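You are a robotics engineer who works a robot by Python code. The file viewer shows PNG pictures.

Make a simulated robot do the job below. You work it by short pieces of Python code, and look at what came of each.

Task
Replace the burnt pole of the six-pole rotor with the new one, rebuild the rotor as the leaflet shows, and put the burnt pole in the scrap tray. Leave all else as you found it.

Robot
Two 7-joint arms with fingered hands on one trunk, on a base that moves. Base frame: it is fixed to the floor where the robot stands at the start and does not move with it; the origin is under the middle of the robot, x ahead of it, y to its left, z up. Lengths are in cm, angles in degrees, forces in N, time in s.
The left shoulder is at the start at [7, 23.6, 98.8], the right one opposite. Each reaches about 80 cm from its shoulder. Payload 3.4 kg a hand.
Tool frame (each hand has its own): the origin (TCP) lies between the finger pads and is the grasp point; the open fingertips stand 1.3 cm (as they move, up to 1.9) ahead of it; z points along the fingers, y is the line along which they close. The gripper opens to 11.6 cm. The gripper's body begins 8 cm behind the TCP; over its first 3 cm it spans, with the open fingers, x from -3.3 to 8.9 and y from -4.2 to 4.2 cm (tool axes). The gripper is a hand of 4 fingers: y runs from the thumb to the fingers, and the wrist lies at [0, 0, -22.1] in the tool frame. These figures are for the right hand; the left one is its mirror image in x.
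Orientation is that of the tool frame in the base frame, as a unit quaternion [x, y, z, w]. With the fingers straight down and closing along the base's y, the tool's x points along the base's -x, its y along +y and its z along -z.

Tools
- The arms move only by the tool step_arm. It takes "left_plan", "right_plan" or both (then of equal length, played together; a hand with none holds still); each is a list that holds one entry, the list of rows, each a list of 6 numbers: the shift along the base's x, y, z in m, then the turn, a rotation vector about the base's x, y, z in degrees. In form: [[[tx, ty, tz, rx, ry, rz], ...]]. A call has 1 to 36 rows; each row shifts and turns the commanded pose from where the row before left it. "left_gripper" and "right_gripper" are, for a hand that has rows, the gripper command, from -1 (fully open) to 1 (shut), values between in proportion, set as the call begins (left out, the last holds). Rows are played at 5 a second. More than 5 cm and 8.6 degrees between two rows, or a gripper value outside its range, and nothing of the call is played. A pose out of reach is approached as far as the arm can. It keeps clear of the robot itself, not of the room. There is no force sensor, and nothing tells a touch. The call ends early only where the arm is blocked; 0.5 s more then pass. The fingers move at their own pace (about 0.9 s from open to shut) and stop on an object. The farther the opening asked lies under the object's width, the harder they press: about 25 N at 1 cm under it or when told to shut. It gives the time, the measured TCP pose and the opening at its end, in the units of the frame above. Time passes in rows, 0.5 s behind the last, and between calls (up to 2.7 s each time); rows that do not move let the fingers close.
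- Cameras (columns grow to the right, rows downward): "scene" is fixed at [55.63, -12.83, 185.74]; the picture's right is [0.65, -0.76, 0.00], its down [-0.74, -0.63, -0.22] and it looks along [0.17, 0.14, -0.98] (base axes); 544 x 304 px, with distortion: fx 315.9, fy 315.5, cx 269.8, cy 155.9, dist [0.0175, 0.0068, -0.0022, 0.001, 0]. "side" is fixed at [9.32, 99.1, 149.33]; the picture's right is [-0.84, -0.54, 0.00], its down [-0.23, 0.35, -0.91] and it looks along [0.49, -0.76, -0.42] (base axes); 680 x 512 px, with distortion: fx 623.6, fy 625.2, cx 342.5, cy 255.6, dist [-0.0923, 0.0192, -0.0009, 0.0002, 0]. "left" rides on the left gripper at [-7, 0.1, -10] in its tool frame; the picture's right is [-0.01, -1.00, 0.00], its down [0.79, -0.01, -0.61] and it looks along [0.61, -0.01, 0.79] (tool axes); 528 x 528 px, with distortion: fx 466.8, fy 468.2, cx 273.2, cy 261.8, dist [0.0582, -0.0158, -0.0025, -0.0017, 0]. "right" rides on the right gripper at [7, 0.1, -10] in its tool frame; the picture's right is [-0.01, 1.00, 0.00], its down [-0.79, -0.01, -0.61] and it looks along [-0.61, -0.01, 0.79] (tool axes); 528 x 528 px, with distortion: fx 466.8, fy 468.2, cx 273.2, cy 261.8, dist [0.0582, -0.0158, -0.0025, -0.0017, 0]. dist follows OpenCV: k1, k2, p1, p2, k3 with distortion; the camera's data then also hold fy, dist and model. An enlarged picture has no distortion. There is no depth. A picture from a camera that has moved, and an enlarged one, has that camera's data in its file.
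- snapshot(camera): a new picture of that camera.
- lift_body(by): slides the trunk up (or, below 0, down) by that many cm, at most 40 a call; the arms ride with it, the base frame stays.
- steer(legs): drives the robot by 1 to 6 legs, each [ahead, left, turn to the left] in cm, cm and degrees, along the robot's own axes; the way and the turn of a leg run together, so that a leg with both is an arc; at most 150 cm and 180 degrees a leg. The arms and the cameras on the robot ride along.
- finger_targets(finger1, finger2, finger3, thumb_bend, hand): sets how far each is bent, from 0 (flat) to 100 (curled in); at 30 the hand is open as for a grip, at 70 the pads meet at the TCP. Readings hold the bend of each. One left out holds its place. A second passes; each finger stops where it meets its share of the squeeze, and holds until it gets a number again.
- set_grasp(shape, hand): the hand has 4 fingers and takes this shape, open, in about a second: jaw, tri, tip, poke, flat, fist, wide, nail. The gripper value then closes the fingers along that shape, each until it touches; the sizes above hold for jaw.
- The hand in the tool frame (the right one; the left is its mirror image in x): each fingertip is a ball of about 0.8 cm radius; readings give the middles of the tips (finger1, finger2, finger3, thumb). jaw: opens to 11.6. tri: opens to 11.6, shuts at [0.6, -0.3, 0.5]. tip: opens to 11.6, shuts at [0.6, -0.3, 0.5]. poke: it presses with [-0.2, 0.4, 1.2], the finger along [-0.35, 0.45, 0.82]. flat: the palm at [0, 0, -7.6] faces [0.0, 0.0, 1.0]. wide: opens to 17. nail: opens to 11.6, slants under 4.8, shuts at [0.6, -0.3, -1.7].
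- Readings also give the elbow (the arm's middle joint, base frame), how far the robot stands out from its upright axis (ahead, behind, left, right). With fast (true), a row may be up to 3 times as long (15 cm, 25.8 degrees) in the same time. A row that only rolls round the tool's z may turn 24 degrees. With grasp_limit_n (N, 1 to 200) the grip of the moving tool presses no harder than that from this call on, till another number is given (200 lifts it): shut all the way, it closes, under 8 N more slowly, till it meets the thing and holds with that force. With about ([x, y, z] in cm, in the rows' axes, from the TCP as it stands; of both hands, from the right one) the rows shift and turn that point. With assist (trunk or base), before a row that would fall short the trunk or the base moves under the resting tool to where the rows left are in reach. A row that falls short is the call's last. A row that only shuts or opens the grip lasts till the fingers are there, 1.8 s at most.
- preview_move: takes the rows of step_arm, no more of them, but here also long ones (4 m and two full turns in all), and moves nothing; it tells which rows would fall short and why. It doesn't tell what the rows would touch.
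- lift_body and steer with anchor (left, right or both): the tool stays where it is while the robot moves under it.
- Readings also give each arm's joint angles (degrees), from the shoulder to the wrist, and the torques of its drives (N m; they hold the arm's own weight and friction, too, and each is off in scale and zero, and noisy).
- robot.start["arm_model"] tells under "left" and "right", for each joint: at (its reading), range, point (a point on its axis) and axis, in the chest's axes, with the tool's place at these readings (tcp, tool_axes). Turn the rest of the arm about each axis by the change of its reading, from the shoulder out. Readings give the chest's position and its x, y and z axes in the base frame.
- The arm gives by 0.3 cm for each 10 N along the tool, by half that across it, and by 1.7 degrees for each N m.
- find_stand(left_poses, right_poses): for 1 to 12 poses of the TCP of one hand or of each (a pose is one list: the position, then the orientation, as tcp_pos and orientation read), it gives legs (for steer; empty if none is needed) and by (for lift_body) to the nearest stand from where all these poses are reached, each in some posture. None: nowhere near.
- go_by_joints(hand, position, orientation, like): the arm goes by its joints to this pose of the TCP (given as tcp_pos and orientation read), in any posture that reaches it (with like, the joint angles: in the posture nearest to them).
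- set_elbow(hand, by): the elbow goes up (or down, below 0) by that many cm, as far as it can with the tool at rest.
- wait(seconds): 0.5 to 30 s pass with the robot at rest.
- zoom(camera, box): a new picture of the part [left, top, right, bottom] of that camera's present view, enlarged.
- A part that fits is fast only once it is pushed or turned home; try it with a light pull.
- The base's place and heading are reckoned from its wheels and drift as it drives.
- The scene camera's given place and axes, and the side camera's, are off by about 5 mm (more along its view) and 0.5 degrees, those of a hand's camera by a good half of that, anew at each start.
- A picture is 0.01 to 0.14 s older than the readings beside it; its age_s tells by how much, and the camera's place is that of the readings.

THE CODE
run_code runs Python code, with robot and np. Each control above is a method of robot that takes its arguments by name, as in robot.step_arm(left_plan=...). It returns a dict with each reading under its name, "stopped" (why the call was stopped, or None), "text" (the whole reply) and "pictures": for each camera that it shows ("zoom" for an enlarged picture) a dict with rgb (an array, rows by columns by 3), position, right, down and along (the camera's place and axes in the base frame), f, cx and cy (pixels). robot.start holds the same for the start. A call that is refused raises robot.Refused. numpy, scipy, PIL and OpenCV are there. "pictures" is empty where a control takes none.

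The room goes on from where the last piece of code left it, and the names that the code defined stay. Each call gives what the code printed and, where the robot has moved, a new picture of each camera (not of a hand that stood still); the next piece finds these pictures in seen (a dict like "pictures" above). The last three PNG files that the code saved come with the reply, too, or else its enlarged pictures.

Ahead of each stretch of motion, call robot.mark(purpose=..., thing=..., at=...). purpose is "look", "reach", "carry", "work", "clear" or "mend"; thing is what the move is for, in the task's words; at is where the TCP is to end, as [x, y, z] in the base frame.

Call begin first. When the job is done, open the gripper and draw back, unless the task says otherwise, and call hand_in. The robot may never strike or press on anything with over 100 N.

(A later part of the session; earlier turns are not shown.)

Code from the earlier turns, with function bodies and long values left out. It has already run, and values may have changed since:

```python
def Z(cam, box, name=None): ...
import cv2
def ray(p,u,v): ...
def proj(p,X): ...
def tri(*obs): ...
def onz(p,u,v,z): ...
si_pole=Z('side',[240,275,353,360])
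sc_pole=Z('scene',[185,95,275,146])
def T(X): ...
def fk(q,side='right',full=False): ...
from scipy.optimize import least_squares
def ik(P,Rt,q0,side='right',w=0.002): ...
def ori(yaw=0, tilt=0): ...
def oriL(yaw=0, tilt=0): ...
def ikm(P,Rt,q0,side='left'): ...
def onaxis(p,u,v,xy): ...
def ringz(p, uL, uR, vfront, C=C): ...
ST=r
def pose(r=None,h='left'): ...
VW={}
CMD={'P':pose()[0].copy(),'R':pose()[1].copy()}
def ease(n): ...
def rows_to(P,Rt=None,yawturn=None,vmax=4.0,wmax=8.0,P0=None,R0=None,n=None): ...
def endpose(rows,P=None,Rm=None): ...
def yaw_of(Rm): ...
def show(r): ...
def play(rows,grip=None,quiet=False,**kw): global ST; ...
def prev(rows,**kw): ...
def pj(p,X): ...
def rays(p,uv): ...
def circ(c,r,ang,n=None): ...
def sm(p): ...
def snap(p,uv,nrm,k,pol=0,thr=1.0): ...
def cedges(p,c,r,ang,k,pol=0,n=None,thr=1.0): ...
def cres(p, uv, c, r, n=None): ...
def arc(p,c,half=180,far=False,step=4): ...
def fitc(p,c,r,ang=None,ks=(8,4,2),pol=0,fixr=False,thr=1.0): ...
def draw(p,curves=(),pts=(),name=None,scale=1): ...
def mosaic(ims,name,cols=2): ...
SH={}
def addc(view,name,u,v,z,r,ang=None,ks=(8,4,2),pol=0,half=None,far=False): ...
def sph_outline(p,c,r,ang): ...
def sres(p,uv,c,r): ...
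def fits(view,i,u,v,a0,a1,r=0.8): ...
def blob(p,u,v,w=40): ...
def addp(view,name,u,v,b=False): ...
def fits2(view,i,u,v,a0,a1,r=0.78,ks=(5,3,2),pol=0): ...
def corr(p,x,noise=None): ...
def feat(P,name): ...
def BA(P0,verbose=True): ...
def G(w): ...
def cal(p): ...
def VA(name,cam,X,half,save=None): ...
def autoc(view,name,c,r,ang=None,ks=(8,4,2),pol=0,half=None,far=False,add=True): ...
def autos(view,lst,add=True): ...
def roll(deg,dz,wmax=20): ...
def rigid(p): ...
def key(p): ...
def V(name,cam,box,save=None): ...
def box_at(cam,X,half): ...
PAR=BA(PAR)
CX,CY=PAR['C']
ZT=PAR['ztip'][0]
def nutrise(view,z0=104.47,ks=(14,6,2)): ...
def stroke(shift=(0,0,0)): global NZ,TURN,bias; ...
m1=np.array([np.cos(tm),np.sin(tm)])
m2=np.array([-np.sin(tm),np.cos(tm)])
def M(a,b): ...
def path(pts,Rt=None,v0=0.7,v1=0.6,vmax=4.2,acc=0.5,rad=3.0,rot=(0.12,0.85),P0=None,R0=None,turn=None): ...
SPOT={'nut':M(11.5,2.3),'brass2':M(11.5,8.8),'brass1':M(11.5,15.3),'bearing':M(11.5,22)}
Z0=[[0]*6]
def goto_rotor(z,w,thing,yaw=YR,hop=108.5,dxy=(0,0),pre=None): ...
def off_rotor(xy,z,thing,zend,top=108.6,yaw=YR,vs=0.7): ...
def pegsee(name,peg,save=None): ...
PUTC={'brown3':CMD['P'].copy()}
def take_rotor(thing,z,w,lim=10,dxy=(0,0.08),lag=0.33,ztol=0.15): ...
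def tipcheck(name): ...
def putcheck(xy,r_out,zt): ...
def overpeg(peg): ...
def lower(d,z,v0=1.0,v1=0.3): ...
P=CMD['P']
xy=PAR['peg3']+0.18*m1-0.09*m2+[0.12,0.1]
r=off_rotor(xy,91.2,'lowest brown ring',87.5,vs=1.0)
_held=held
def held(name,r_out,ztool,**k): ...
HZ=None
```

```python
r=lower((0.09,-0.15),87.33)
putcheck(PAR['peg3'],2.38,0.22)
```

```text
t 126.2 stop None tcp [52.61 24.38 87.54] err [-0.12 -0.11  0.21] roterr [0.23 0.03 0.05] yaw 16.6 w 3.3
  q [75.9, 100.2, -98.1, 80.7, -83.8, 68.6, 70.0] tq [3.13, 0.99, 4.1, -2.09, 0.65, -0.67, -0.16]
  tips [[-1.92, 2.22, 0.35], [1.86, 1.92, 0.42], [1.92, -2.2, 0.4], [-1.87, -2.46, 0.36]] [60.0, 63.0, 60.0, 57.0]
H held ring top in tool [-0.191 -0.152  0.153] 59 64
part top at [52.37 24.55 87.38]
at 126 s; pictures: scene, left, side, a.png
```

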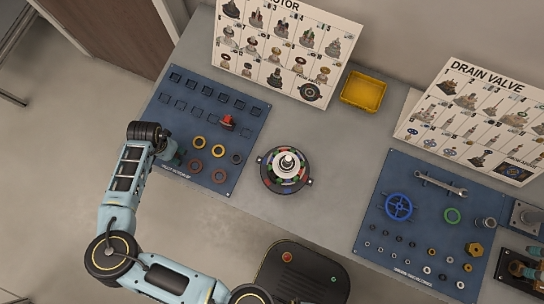

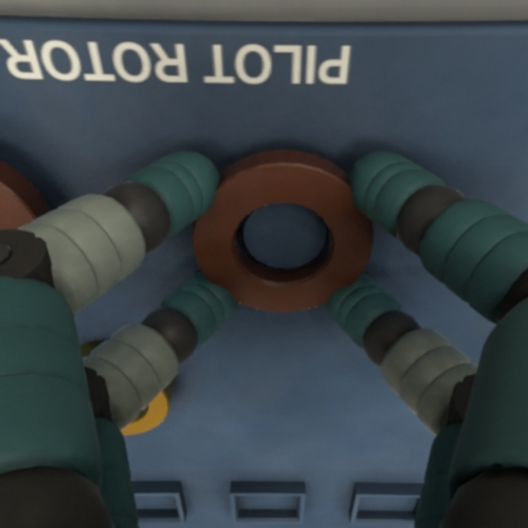

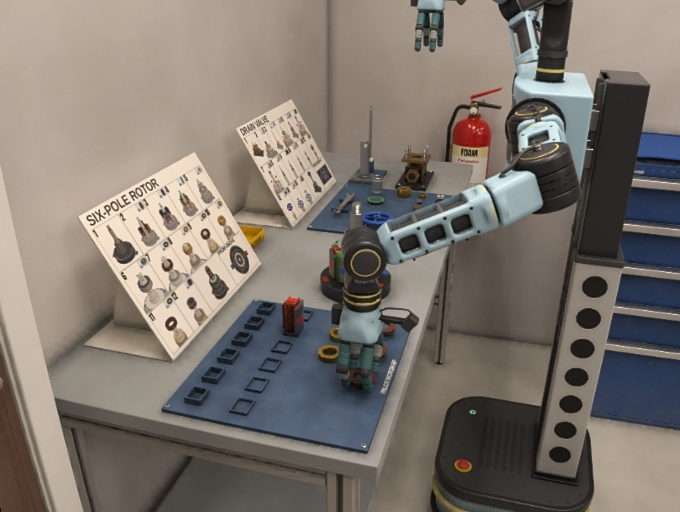

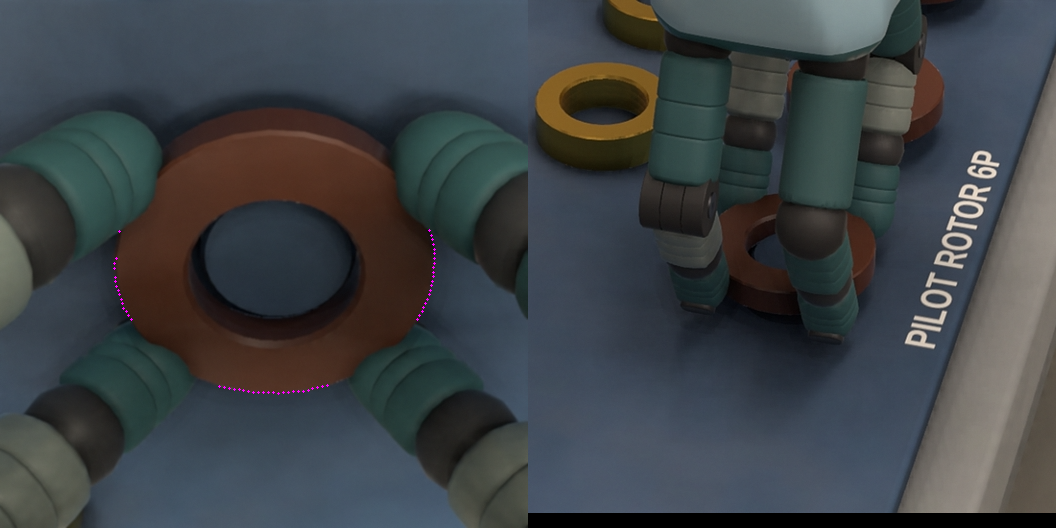

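```python
PUTC['brown1']=CMD['P'].copy()
def platecheck(name):
    c0=np.array([CX,CY,95.504]);VA(name,'left',c0,185);p=cal(VW[name]);P,Rm=p['tool']
    f=fitc(p,c0,4.084,ang=arc(p,c0,95,False,2),ks=(10,4,2),fixr=True,pol=-1);s=least_squares(lambda x:cres(p,f['uv'],x,4.084),f['c']);SH[name]=[f['uv']]
    T_=P+c0-f['c'];print(name,'plate',f['c'].round(2),f['n'],round(f['rms'],2),'by size',s.x.round(2),'-> true tcp',T_.round(2),'avg read',P.round(2));return T_
def take_rotor(thing,z,w,lim=10,dxy=(0,0.08),lag=0.33,ztol=0.15,chk=tipcheck):
    goto_rotor(z-lag,w,thing,dxy=dxy)
    T_=chk('T');d=np.array([CX,CY,z])-T_;print('off',d.round(2))
    assert np.abs(d).max()<0.6
    if np.hypot(*d[:2])>0.22 or abs(d[2])>ztol: play(rows_to(CMD['P']+d*[.7,.7,1],n=1),quiet=True)
    play(Z0,grip=1,grasp_limit_n=lim)
    T_=chk('T');VA('S','side',[CX,CY,z+2],43)
    mosaic([draw(VW['T'],pts=SH['T']),VW['S']['rgb'][:528,-604:-76]],'a.png',2);return T_
TG=take_rotor('bearing',98.3,6.0,lim=12,dxy=(0.16,0.16),lag=0.1,ztol=0.25,chk=platecheck);print(ST['left_elbow'])
```

```text
t 131.6 stop None tcp [72.17 -6.07 98.3 ] err [-0.1  -0.22  0.1 ] roterr [0.23 0.03 0.05] yaw 16.6 w 5.98
  q [78.6, 72.8, -77.2, 118.9, -92.2, 93.2, 136.5] tq [7.47, 1.25, 4.74, -1.81, 0.01, -0.23, -0.13]
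  tips [[-1.83, 3.87, 0.36], [1.89, 3.81, 0.4], [1.89, -3.89, 0.4], [-1.78, -3.79, 0.38]] [50.0, 49.0, 49.0, 49.0]
T plate [72.1  -6.02 95.5 ] 69 0.53 by size [72.09 -6.02 95.57] -> true tcp [72.22 -6.05 98.31] avg read [72.21 -6.06 98.31]
off [-0.11  0.04 -0.01]
t 133.3 stop None tcp [72.19 -6.04 98.25] err [-0.08 -0.19  0.05] roterr [0.23 0.03 0.05] yaw 16.6 w 3.73
  q [78.5, 72.8, -77.2, 118.9, -92.3, 93.2, 136.5] tq [8.16, 1.25, 4.91, -1.89, 0.21, -0.14, -0.16]
  tips [[-1.89, 2.58, 0.42], [1.91, 2.55, 0.41], [1.88, -2.46, 0.44], [-1.82, -2.61, 0.42]] [58.0, 59.0, 59.0, 57.0]
T plate [72.1  -6.02 95.5 ] 64 0.46 by size [72.09 -6.02 95.55] -> true tcp [72.24 -6.03 98.26] avg read [72.23 -6.04 98.26]
[44.46, 6.3, 118.78]
at 133 s; pictures: scene, left, side, a.png
```

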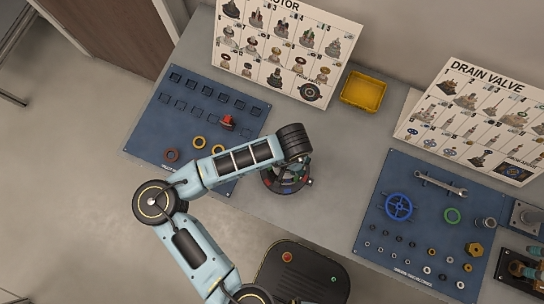

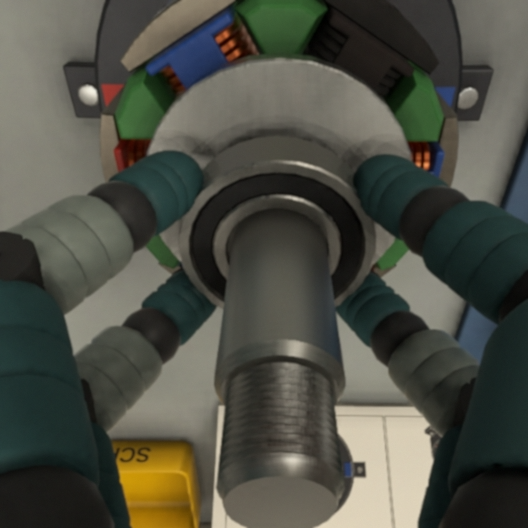

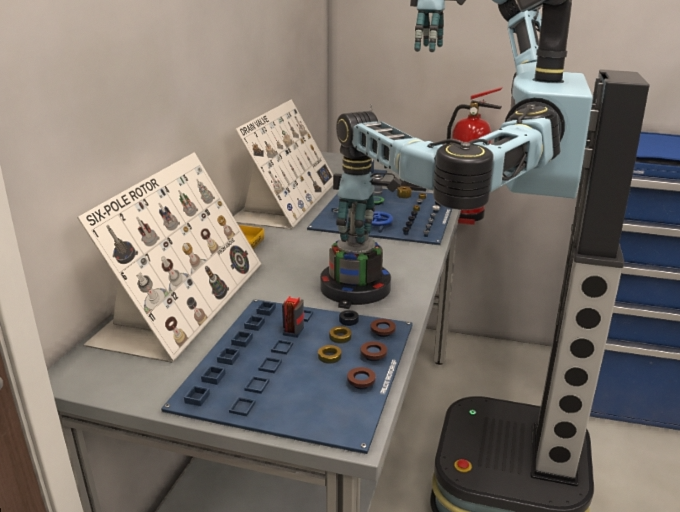

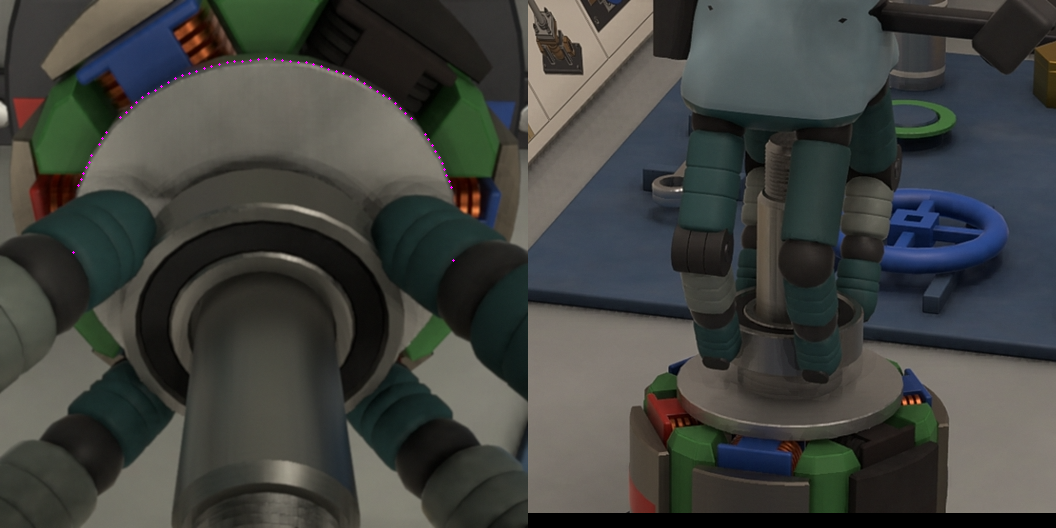

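```python
r=off_rotor(SPOT['bearing'],86.95,'bearing',87.2,vs=0.5)
putcheck(SPOT['bearing'],2.58,0.07)
VA('Stop','side',[CX,CY,98],43,'b.png');VA('Ctop','scene',[CX,CY,96],26,'c.png');
```

```text
t 138.4 stop None tcp [59.27 26.99 87.24] err [-0.14 -0.05  0.29] roterr [ 0.13 -0.1   0.18] yaw 16.7 w 3.64
  q [59.9, 84.8, -78.5, 63.0, -83.8, 72.2, 67.8] tq [5.14, 4.91, 2.94, -2.1, 0.08, -0.43, -0.09]
  tips [[-1.89, 2.58, 0.42], [1.92, 2.3, 0.36], [1.91, -2.31, 0.41], [-1.85, -2.62, 0.33]] [58.0, 60.0, 60.0, 57.0]
H held ring top in tool [-0.195  0.    -0.07 ] 64 64
part top at [59.09 26.98 87.33]
at 138 s; pictures: scene, left, side, a.png, b.png, c.png
```

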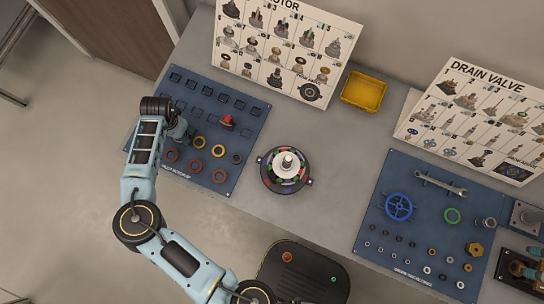

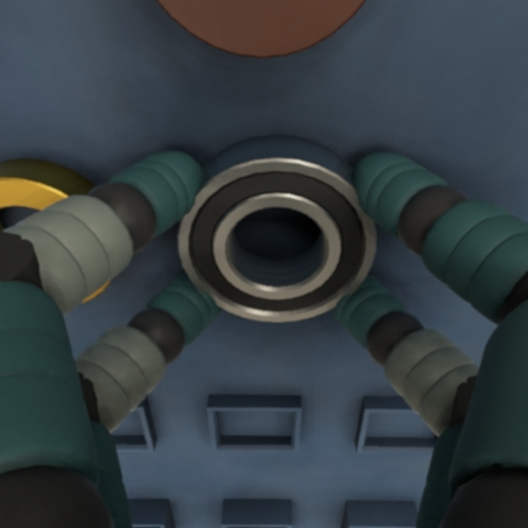

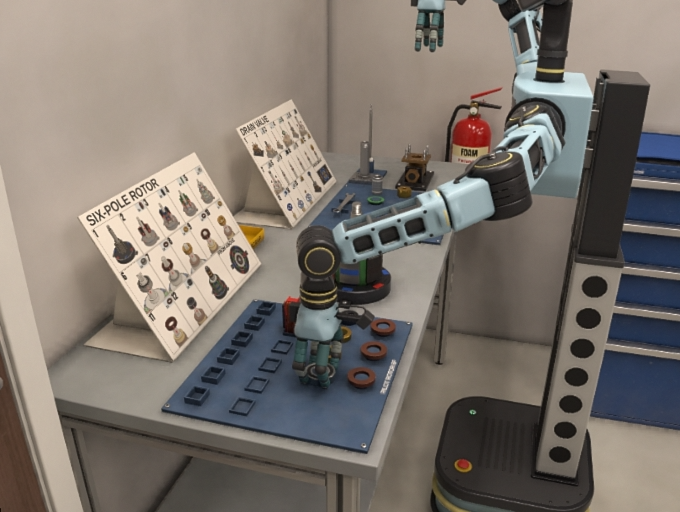

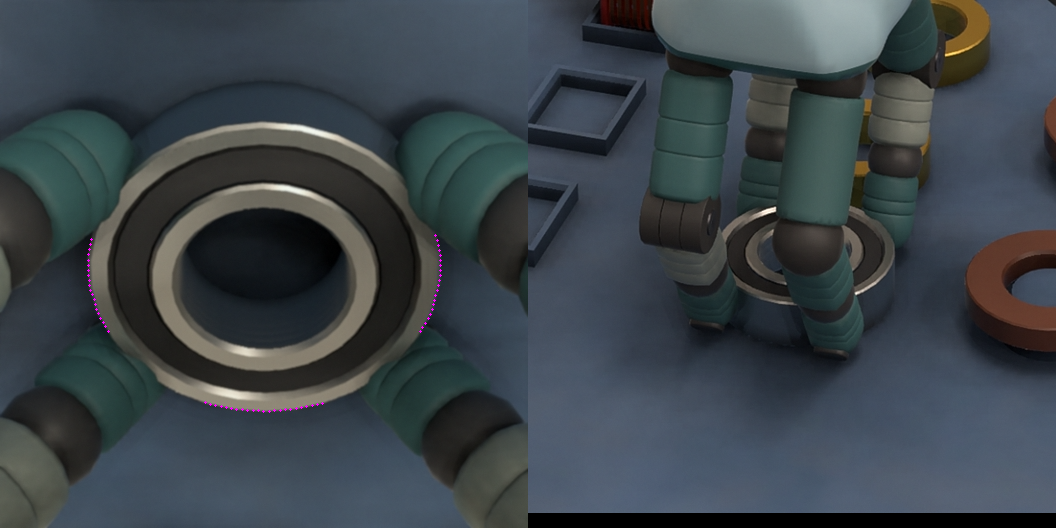

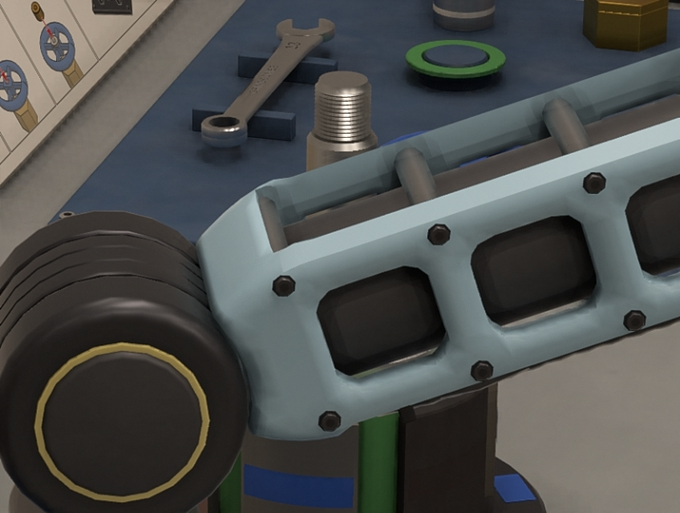

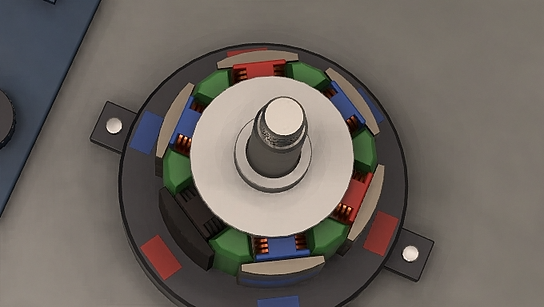

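```python
PUTC['bearing']=CMD['P'].copy()
r=goto_rotor(97.2,5.6,'end plate',dxy=(0.12,0.2))
T_=platecheck('T');VA('S','side',[CX,CY,101],43,'b.png')
draw(VW['T'],pts=SH['T'],name='a.png');print(ST['left_elbow'])
```

```text
t 144.3 stop None tcp [72.15 -5.92 97.34] err [-0.08 -0.11  0.14] roterr [0.23 0.03 0.05] yaw 16.6 w 5.6
  q [67.3, 72.2, -66.7, 118.9, -95.4, 94.6, 135.9] tq [7.67, 2.84, 4.57, -1.54, 0.03, -0.25, -0.16]
  tips [[-1.89, 3.62, 0.41], [1.93, 3.54, 0.4], [1.91, -3.58, 0.38], [-1.8, -3.66, 0.57]] [51.0, 51.0, 51.0, 51.0]
T plate [72.1  -6.01 95.5 ] 65 0.51 by size [72.11 -6.01 95.45] -> true tcp [72.17 -5.86 97.38] avg read [72.15 -5.87 97.38]
[44.11, 6.31, 117.4]
at 144 s; pictures: scene, left, side, b.png, a.png
```

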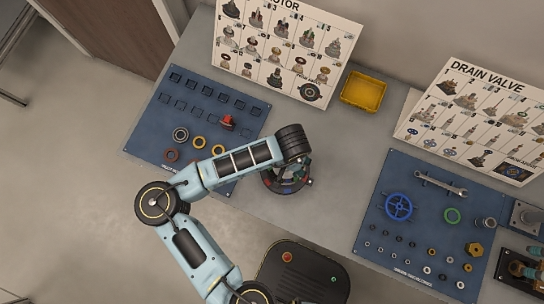

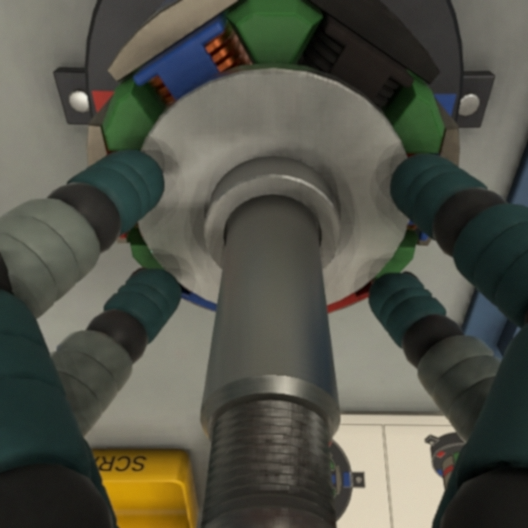

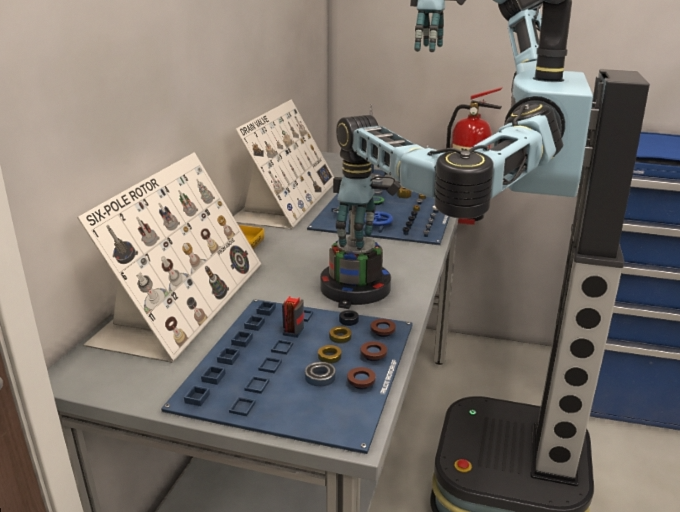

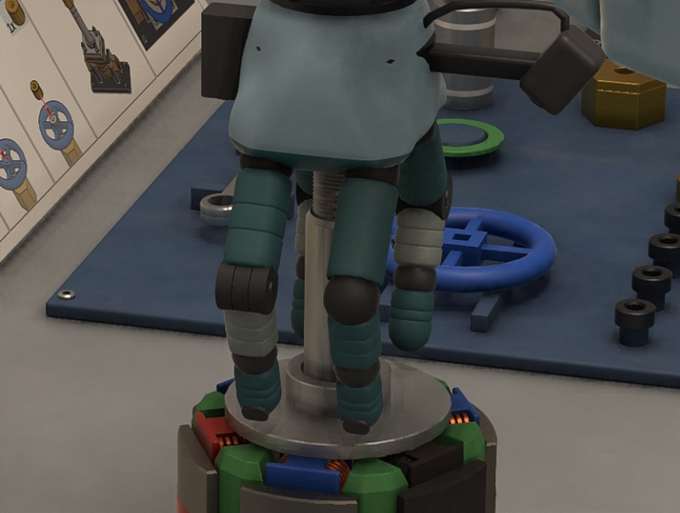

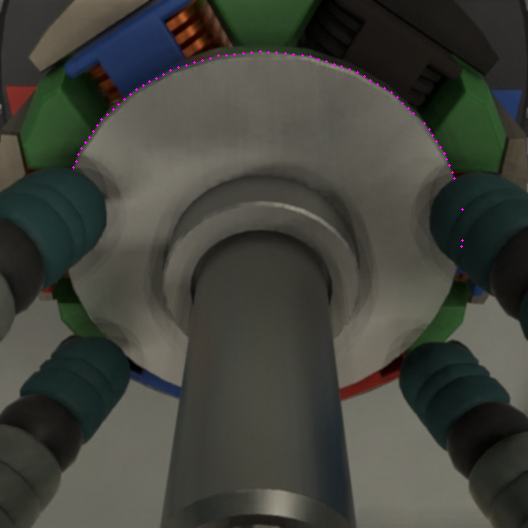

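```python
play(rows_to(CMD['P']+[-0.02,-0.1,-0.3],n=1))
play(Z0,grip=1,grasp_limit_n=12)
T_=platecheck('T');VA('S','side',[CX,CY,99],43)
mosaic([draw(VW['T'],pts=SH['T']),VW['S']['rgb'][:528,-604:-76]],'a.png',2)
```

```text
t 145.2 stop None tcp [72.   -6.16 97.06] err [-0.21 -0.25  0.16] roterr [0.23 0.03 0.05] yaw 16.6 w 5.6
  q [66.8, 72.1, -67.0, 119.2, -95.8, 94.1, 136.3] tq [7.99, 2.75, 4.92, -1.57, 0.12, -0.16, -0.15]
  tips [[-1.89, 3.62, 0.41], [1.93, 3.54, 0.4], [1.91, -3.58, 0.38], [-1.8, -3.66, 0.57]] [51.0, 51.0, 51.0, 51.0]
t 147.5 stop None tcp [72.04 -6.15 97.09] err [-0.17 -0.24  0.19] roterr [0.11 0.02 0.05] yaw 16.6 w 1.79
  q [66.9, 72.1, -67.0, 119.2, -95.8, 94.1, 136.3] tq [8.31, 2.62, 5.17, -1.27, 0.12, -0.14, -0.14]
  tips [[-1.84, 1.52, 0.44], [1.91, 1.59, 0.31], [1.88, -1.63, 0.42], [-1.85, -1.57, 0.44]] [65.0, 65.0, 64.0, 64.0]
T plate [72.05 -6.   95.5 ] 68 0.45 by size [72.04 -6.   95.55] -> true tcp [72.1  -6.04 97.09] avg read [72.04 -6.04 97.09]
at 147 s; pictures: scene, left, side, a.png
```

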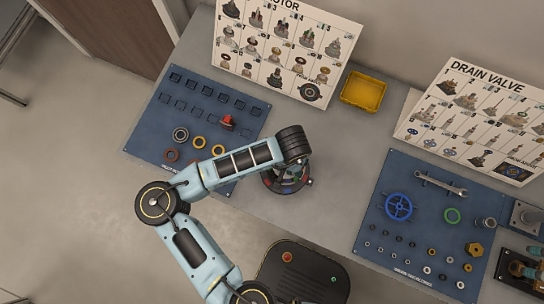

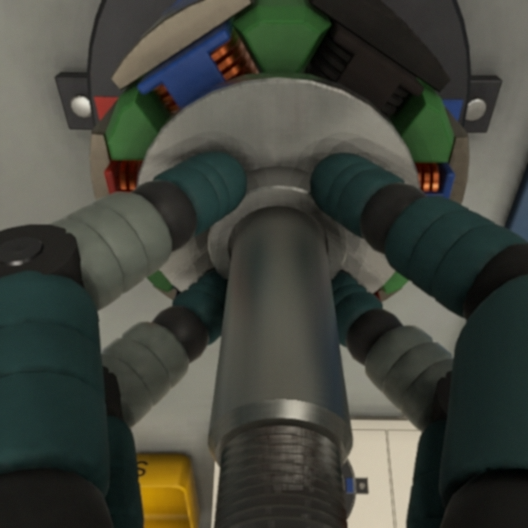

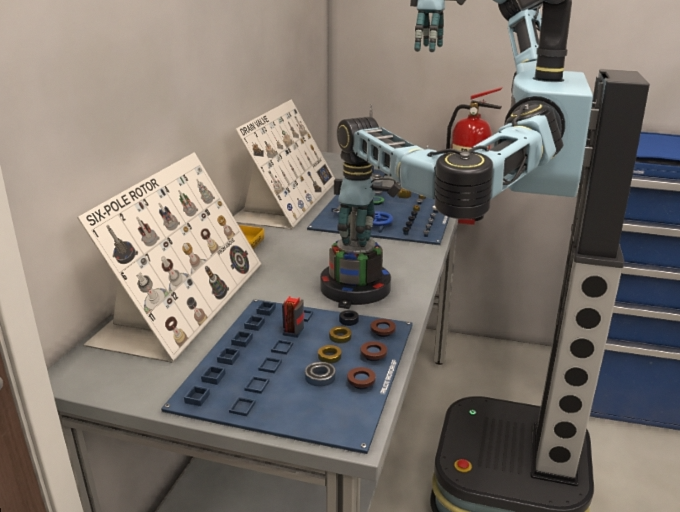

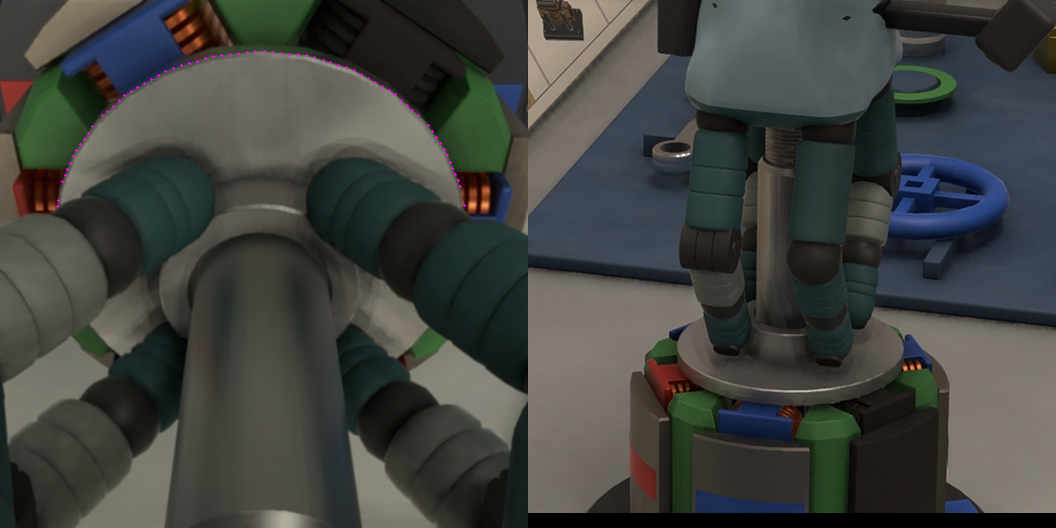

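```python
SPOT['plate']=np.array([CX,CY])-17.5*m2;xy=SPOT['plate']
P=CMD['P'];robot.mark(purpose='carry',thing='end plate',at=[*xy,87.1])
r=play(path([[P[0]-0.03,P[1]-0.08,106.2]],v0=0.5,v1=1.2,acc=0.3))
VA('H','left',[CX,CY,105],200);VA('S','side',[CX,CY,100],50)
mosaic([VW['H']['rgb'],VW['S']['rgb'][:528,-604:-76]],'a.png',2)
P=CMD['P'];rowsP=path([[P[0],P[1],110.3],[*xy,107],[*xy,86.95]],Rt=oriL(-10),rad=[2,5],v0=1.0,v1=0.4,acc=0.4,rot=(0.1,0.7));prev(rowsP);
```

```text
t 149.8 stop None tcp [ 72.07  -6.11 106.53] err [-0.11 -0.12  0.33] roterr [ 0.13 -0.1   0.05] yaw 16.6 w 1.81
  q [76.2, 69.4, -59.5, 117.0, -86.5, 107.7, 137.7] tq [9.47, 0.93, 5.21, -2.68, 0.13, -0.06, -0.17]
  tips [[-1.84, 1.52, 0.44], [1.87, 1.46, 0.36], [1.85, -1.55, 0.36], [-1.88, -1.5, 0.33]] [66.0, 65.0, 64.0, 64.0]
every row is in reach
left fingertips at the last pose, as now bent (base frame): [[74.9, -24.0, 86.8], [78.6, -24.7, 86.8], [79.2, -21.6, 86.8], [75.4, -21.1, 86.8]]
at 150 s; pictures: scene, left, side, a.png
```

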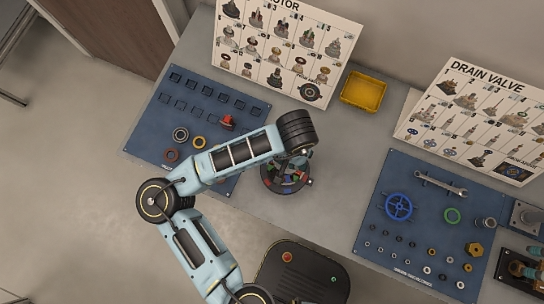

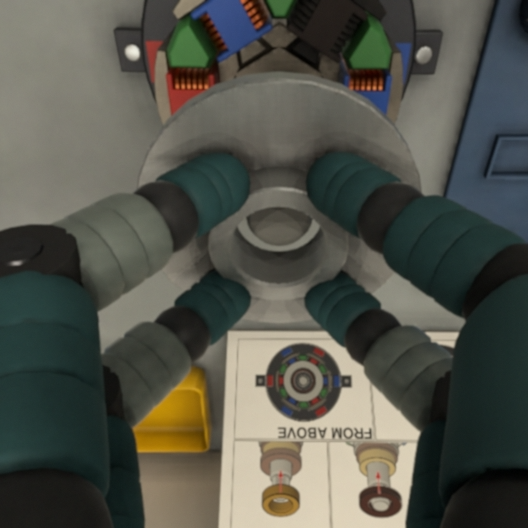

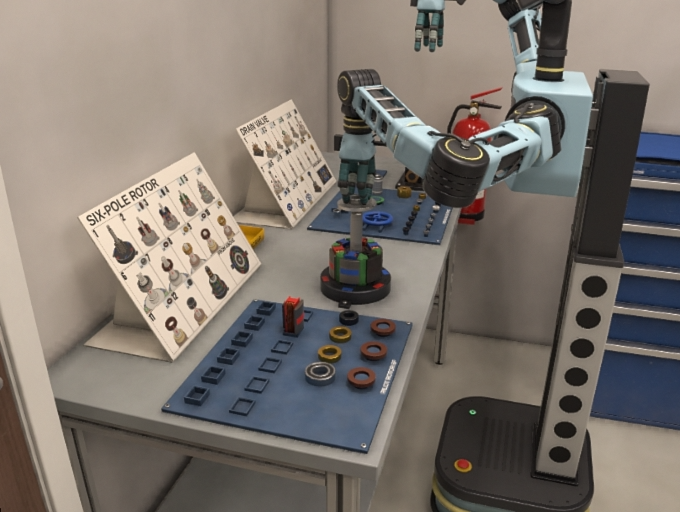

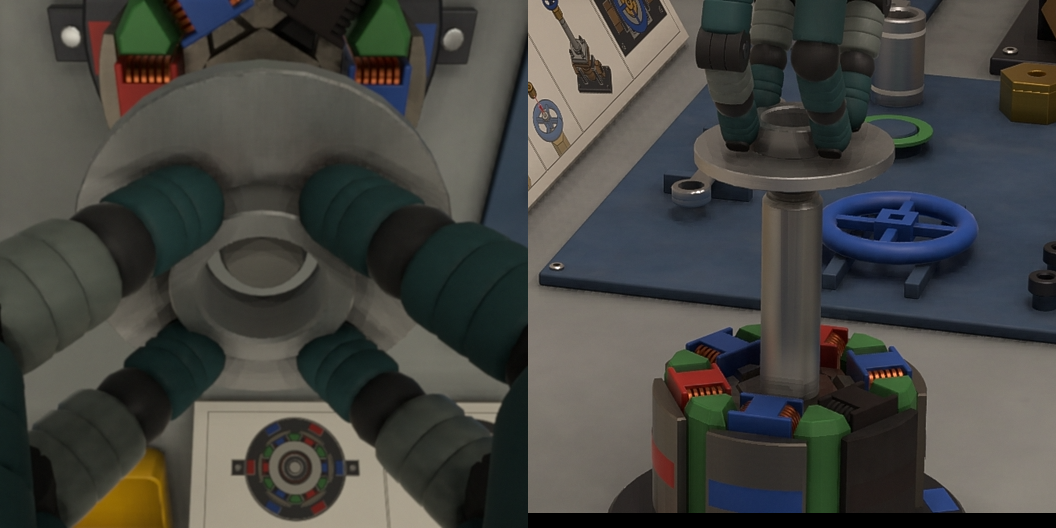

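```python
def chest(r=None):
    r=r or ST;return np.array(r['chest position']),np.array(r['chest axes']).T
def simulate(rows,q=None,P=None,Rm=None):
    cp,cR=chest();q=np.array(ST['left_joint angles'] if q is None else q,float);P=CMD['P'].copy() if P is None else P;Rm=CMD['R'].copy() if Rm is None else Rm;out=[]
    for w in rows:
        P,Rm=endpose([w],P,Rm);q,e=ik(cR.T@(P-cp),cR.T@Rm,q,'left',w=0.01);pts=[cp+cR@x for x in fk(q,'left',True)[2]]
        el,wr=pts[3],pts[5];s=np.linspace(0,1,20)[:,None];d=np.linalg.norm(el+(wr-el)*s-[CX,CY,ZT],axis=1).min()
        out.append((P.round(1),q,e,el.round(0),round(d,1)))
    return out
for o in simulate(rowsP)[::3]+simulate(rowsP)[-1:]: print(*o)
```

```text
[ 72.2  -6.  107.4] [ 77.  68. -59. 115. -86. 109. 137.] 0.0 [ 46.   6. 119.] 23.2
[ 74.  -12.1 109.1] [ 81.  57. -60. 115. -85. 113. 144.] 0.0 [ 51.   5. 119.] 22.8
[ 77.  -22.4 104.4] [ 79.  39. -67. 113. -92. 108. 141.] 0.0 [ 58.   0. 117.] 17.4
[ 77.1 -22.8  92.9] [  68.   40.  -76.  113. -106.   96.  134.] 0.0 [ 57.  -0. 113.] 11.8
[ 77.1 -22.8  88.1] [  64.   40.  -80.  110. -111.   90.  133.] 0.0 [ 56.  -0. 111.] 9.7
[ 77.1 -22.8  87. ] [  63.   40.  -81.  109. -112.   89.  132.] 0.0 [ 56.  -0. 111.] 9.2
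at 150 s; pictures: none, as the robot has not moved
```

```python
SPOT['plate']=np.array([CX,CY])-19.5*m2-3*m1;xy=SPOT['plate']
rowsP=path([[P[0],P[1],110.3],[*xy,107],[*xy,86.95]],Rt=oriL(-10),rad=[2,5],v0=1.0,v1=0.4,acc=0.4,rot=(0.1,0.7))
o=simulate(rowsP)[-1];print(*o);assert o[-1]>9.5
robot.mark(purpose='carry',thing='end plate',at=[*xy,87.1])
r=play(rowsP);print(r['left_elbow'])
VA('H','left',[*xy,86],200);VA('S','side',[*xy,87],50)
mosaic([VW['H']['rgb'],VW['S']['rgb'][:528,-604:-76]],'a.png',2)
VA('Stop','side',[CX,CY,94],43,'b.png');VA('Ctop','scene',[CX,CY,95],26,'c.png');
```

```text
[ 74.8 -25.6  87. ] [  64.   38.  -84.  114. -112.   89.  139.] 0.0 [ 57.  -1. 111.] 10.7
t 153.6 stop None tcp [ 74.84 -25.67  87.24] err [ 0.06 -0.12  0.29] roterr [ 0.11 -0.01  0.02] yaw -10.0 w 1.77
  q [75.9, 38.7, -95.7, 115.5, -106.4, 81.9, 142.7] tq [10.13, 0.2, 4.7, -0.79, 0.08, -0.18, -0.13]
  tips [[-1.87, 1.39, 0.38], [1.87, 1.46, 0.36], [1.85, -1.55, 0.36], [-1.88, -1.5, 0.33]] [66.0, 65.0, 65.0, 64.0]
[58.27, -0.35, 114.21]
at 154 s; pictures: scene, left, side, a.png, b.png, c.png
```

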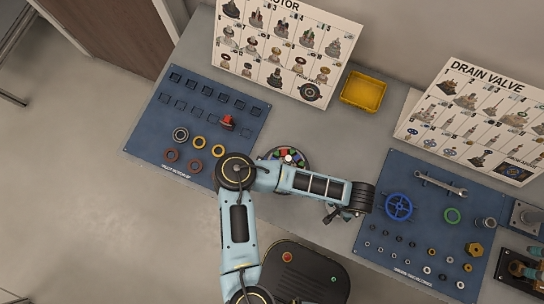

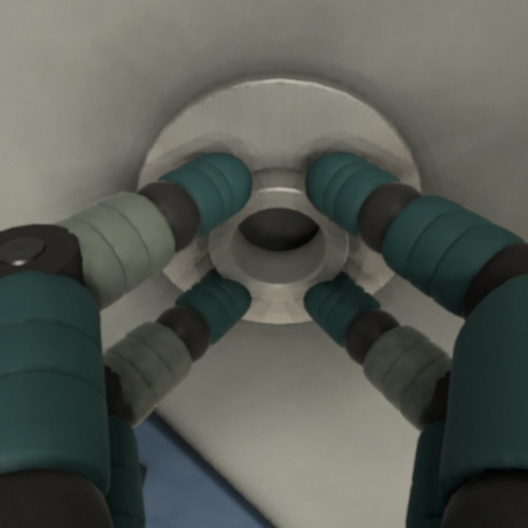

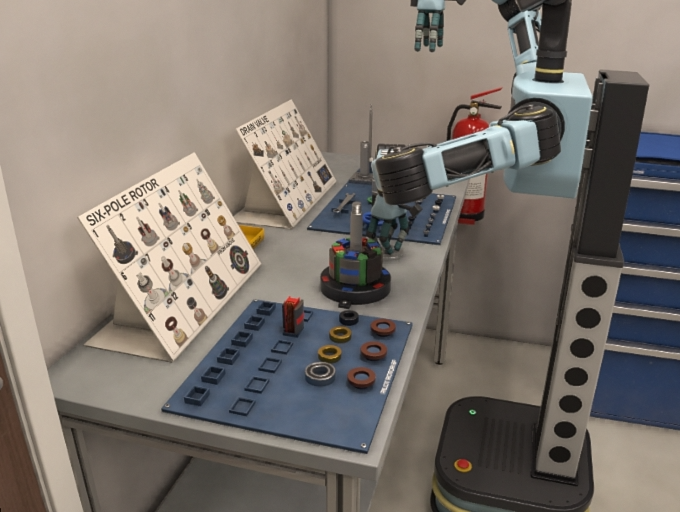

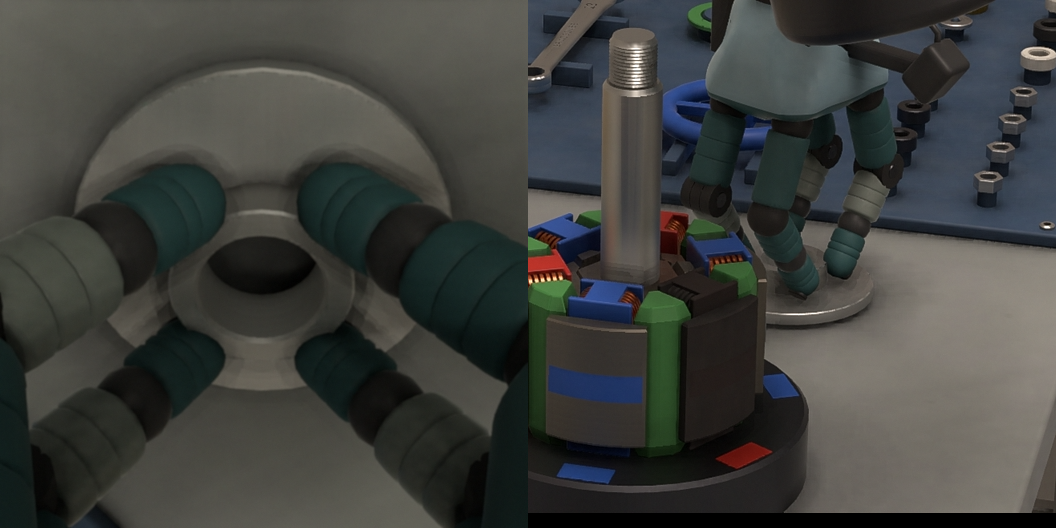

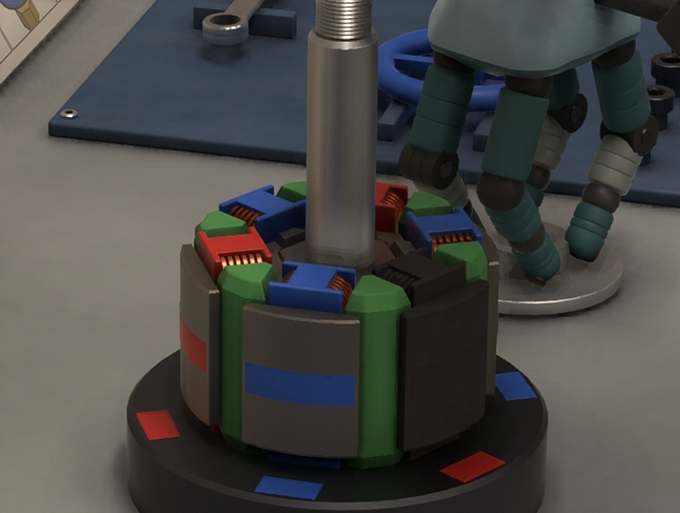

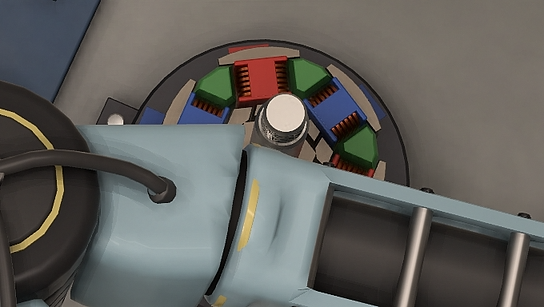

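```python
def rect(p,O,ax,ay,ext,res=60,grid=True,gain=1.0):
    # picture of the plane O + a*ax + b*ay; ext=(a0,a1,b0,b1); a to the right, b upward
    a=np.arange(ext[0],ext[1],1/res);b=np.arange(ext[3],ext[2],-1/res);A,B=np.meshgrid(a,b)
    X=np.array(O)+A[...,None]*np.array(ax)+B[...,None]*np.array(ay);uv=pj(p,X.reshape(-1,3)).reshape(*A.shape,2).astype(np.float32)
    im=np.clip(cv2.remap(p['rgb'],uv[...,0],uv[...,1],cv2.INTER_CUBIC)*gain,0,255).astype(np.uint8)
    if grid:
        for g in range(int(np.ceil(ext[0])),int(np.floor(ext[1]))+1):
            u=int(round((g-ext[0])*res));im[::6,min(u,im.shape[1]-1)]=(255,255,0);cv2.putText(im,str(g),(u+2,12),0,0.4,(255,255,0))
        for g in range(int(np.ceil(ext[2])),int(np.floor(ext[3]))+1):
            v=int(round((ext[3]-g)*res));im[min(v,im.shape[0]-1),::6]=(255,255,0);cv2.putText(im,str(g),(2,v-2),0,0.4,(255,255,0))
    return im
PH=PAR['mk'][2]
def er(a): a=np.radians(a);return np.array([np.cos(a),np.sin(a),0])
def et(a): return er(a+90)
C3=np.array([CX,CY,0])
ct=cal(VW['Ctop']);st=cal(VW['Stop'])
a=PH+240
mosaic([rect(ct,C3+[0,0,95.05],-et(a),er(a),(-4,4,-0.5,6.5),64,gain=1.4),rect(ct,C3+[0,0,94.2],-et(a),er(a),(-4,4,-0.5,6.5),64,gain=1.4),
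        rect(st,C3+er(PH-60)*4.75,et(PH-60),[0,0,1],(-4,4,87.5,96),60,gain=1.4),rect(st,C3+[0,0,95.05],-et(PH-60),er(PH-60),(-4,4,-0.5,6.5),64,gain=1.4)],'a.png',2)
sp=cal(sc_pole);ss=cal(si_pole);lp=cal(VW['L1pole'])
for n,o in dict(ofl=((sp,221,153),(ss,328,191),(lp,246,475)),ofr=((sp,268,173),(ss,360,136),(lp,236,399)),ifl=((sp,239,117),(ss,271,165),(lp,164,479)),ifr=((sp,285,135),(ss,301,128),(lp,148,405)),shL=((sp,207,157),(ss,339,211),(lp,266,470)),shR=((sp,281,186),(ss,382,148),(lp,244,357))).items():
    X,e=tri(*o);print(n,X,e,((X[:2]-PAR['sNR'])@m1).round(2),((X[:2]-PAR['sNR'])@m2).round(2))
VA('Sp','side',[71.9,17.4,90],43,'b.png');VA('Cp','scene',[71.9,17.4,91],26,'c.png');
```

```text
ofl [70.44 18.53 92.28] [0.22, 0.11, 0.21] 19.66 10.71
ofr [71.16 15.75 92.61] [0.09, 0.12, 0.12] 19.56 7.84
ifl [72.45 18.86 92.66] [0.07, 0.04, 0.08] 21.68 10.45
ifr [73.2  16.37 92.62] [0.05, 0.05, 0.03] 21.7 7.85
shL [69.86 18.9  91.86] [0.07, 0.05, 0.06] 19.21 11.23
shR [71.09 14.94 91.89] [0.13, 0.06, 0.09] 19.27 7.08
at 154 s; pictures: a.png, b.png, c.png
```

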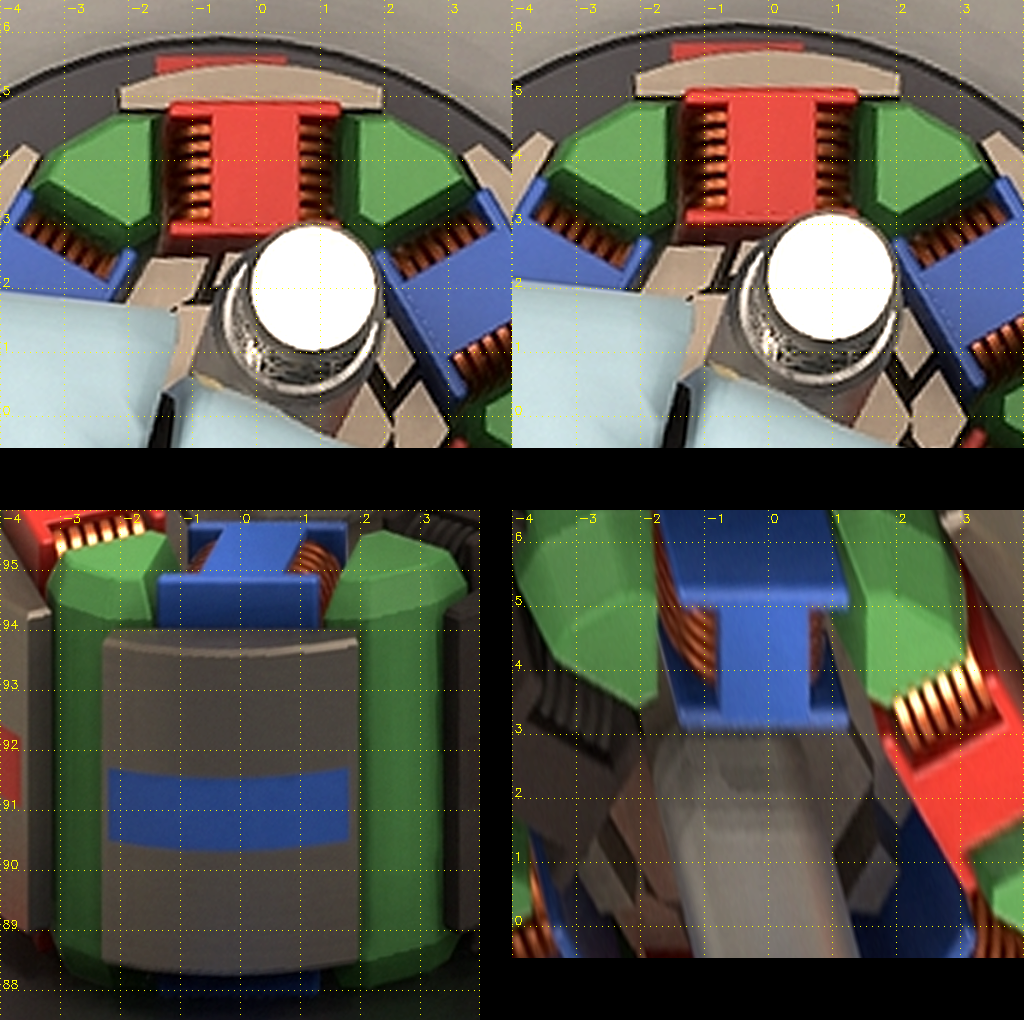

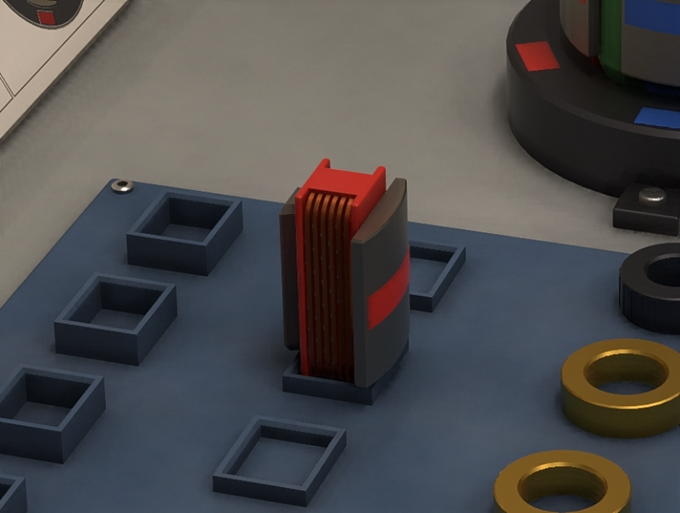

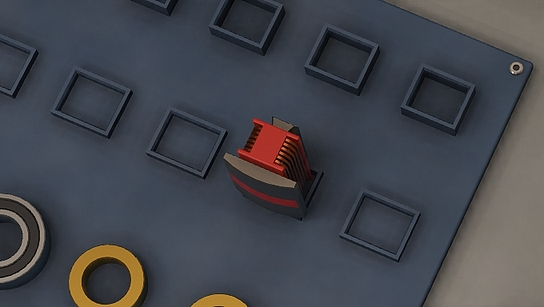

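```python
PUTC['plate']=CMD['P'].copy();YP=PH-180
A0=C3+er(PH)*6.5+[0,0,108.5]
robot.mark(purpose='reach',thing='burnt pole',at=list(C3+er(PH)*5.6+[0,0,94]))
P=CMD['P'];rows=Z0+path([[P[0],P[1],108.5],A0],Rt=oriL(YP),rad=[8],v0=0.9,v1=1.0)
r=play(rows,grip=G(5.6))
r=robot.set_grasp(shape='tip',hand='left');ST=r;show(r)
VA('P0','left',C3+er(PH)*4.3+[0,0,94.2],75,'a.png');VA('S','side',pose()[0]+[0,0,3],55,'b.png')
p=cal(VW['P0'])
mosaic([rect(p,C3+[0,0,94.2],-et(PH),er(PH),(-4.3,4.3,2.2,6.4),120,gain=1.6),rect(p,C3+[0,0,94.95],-et(PH),er(PH),(-4.3,4.3,2.2,6.4),120,gain=1.6)],'c.png',1)
```

```text
t 157.8 stop None tcp [ 65.9   -4.59 108.73] err [ 0.11 -0.08  0.23] roterr [-0.01 -0.11 -0.04] yaw -13.3 w 5.64
  q [92.1, 83.5, -70.9, 125.9, -77.2, 106.8, 105.4] tq [5.88, -0.07, 4.02, -3.79, 0.02, -0.1, -0.16]
  tips [[-1.91, 3.64, 0.45], [1.93, 3.65, 0.38], [1.88, -3.57, 0.46], [-1.9, -3.64, 0.42]] [51.0, 50.0, 51.0, 49.0]
t 158.7 stop None tcp [ 65.91  -4.59 108.72] err [ 0.12 -0.08  0.22] roterr [0.13 0.1  0.18] yaw -13.1 w 11.32
  q [92.1, 83.5, -70.9, 125.9, -77.2, 106.8, 105.4] tq [6.32, -0.46, 4.11, -3.21, 0.04, -0.15, -0.14]
  tips [[-1.94, 6.29, 0.55], [1.95, 6.44, 0.47], [1.92, -6.52, 0.52], [-1.84, -6.52, 0.53]] [31.0, 31.0, 31.0, 31.0]
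at 159 s; pictures: scene, left, side, a.png, b.png, c.png
```

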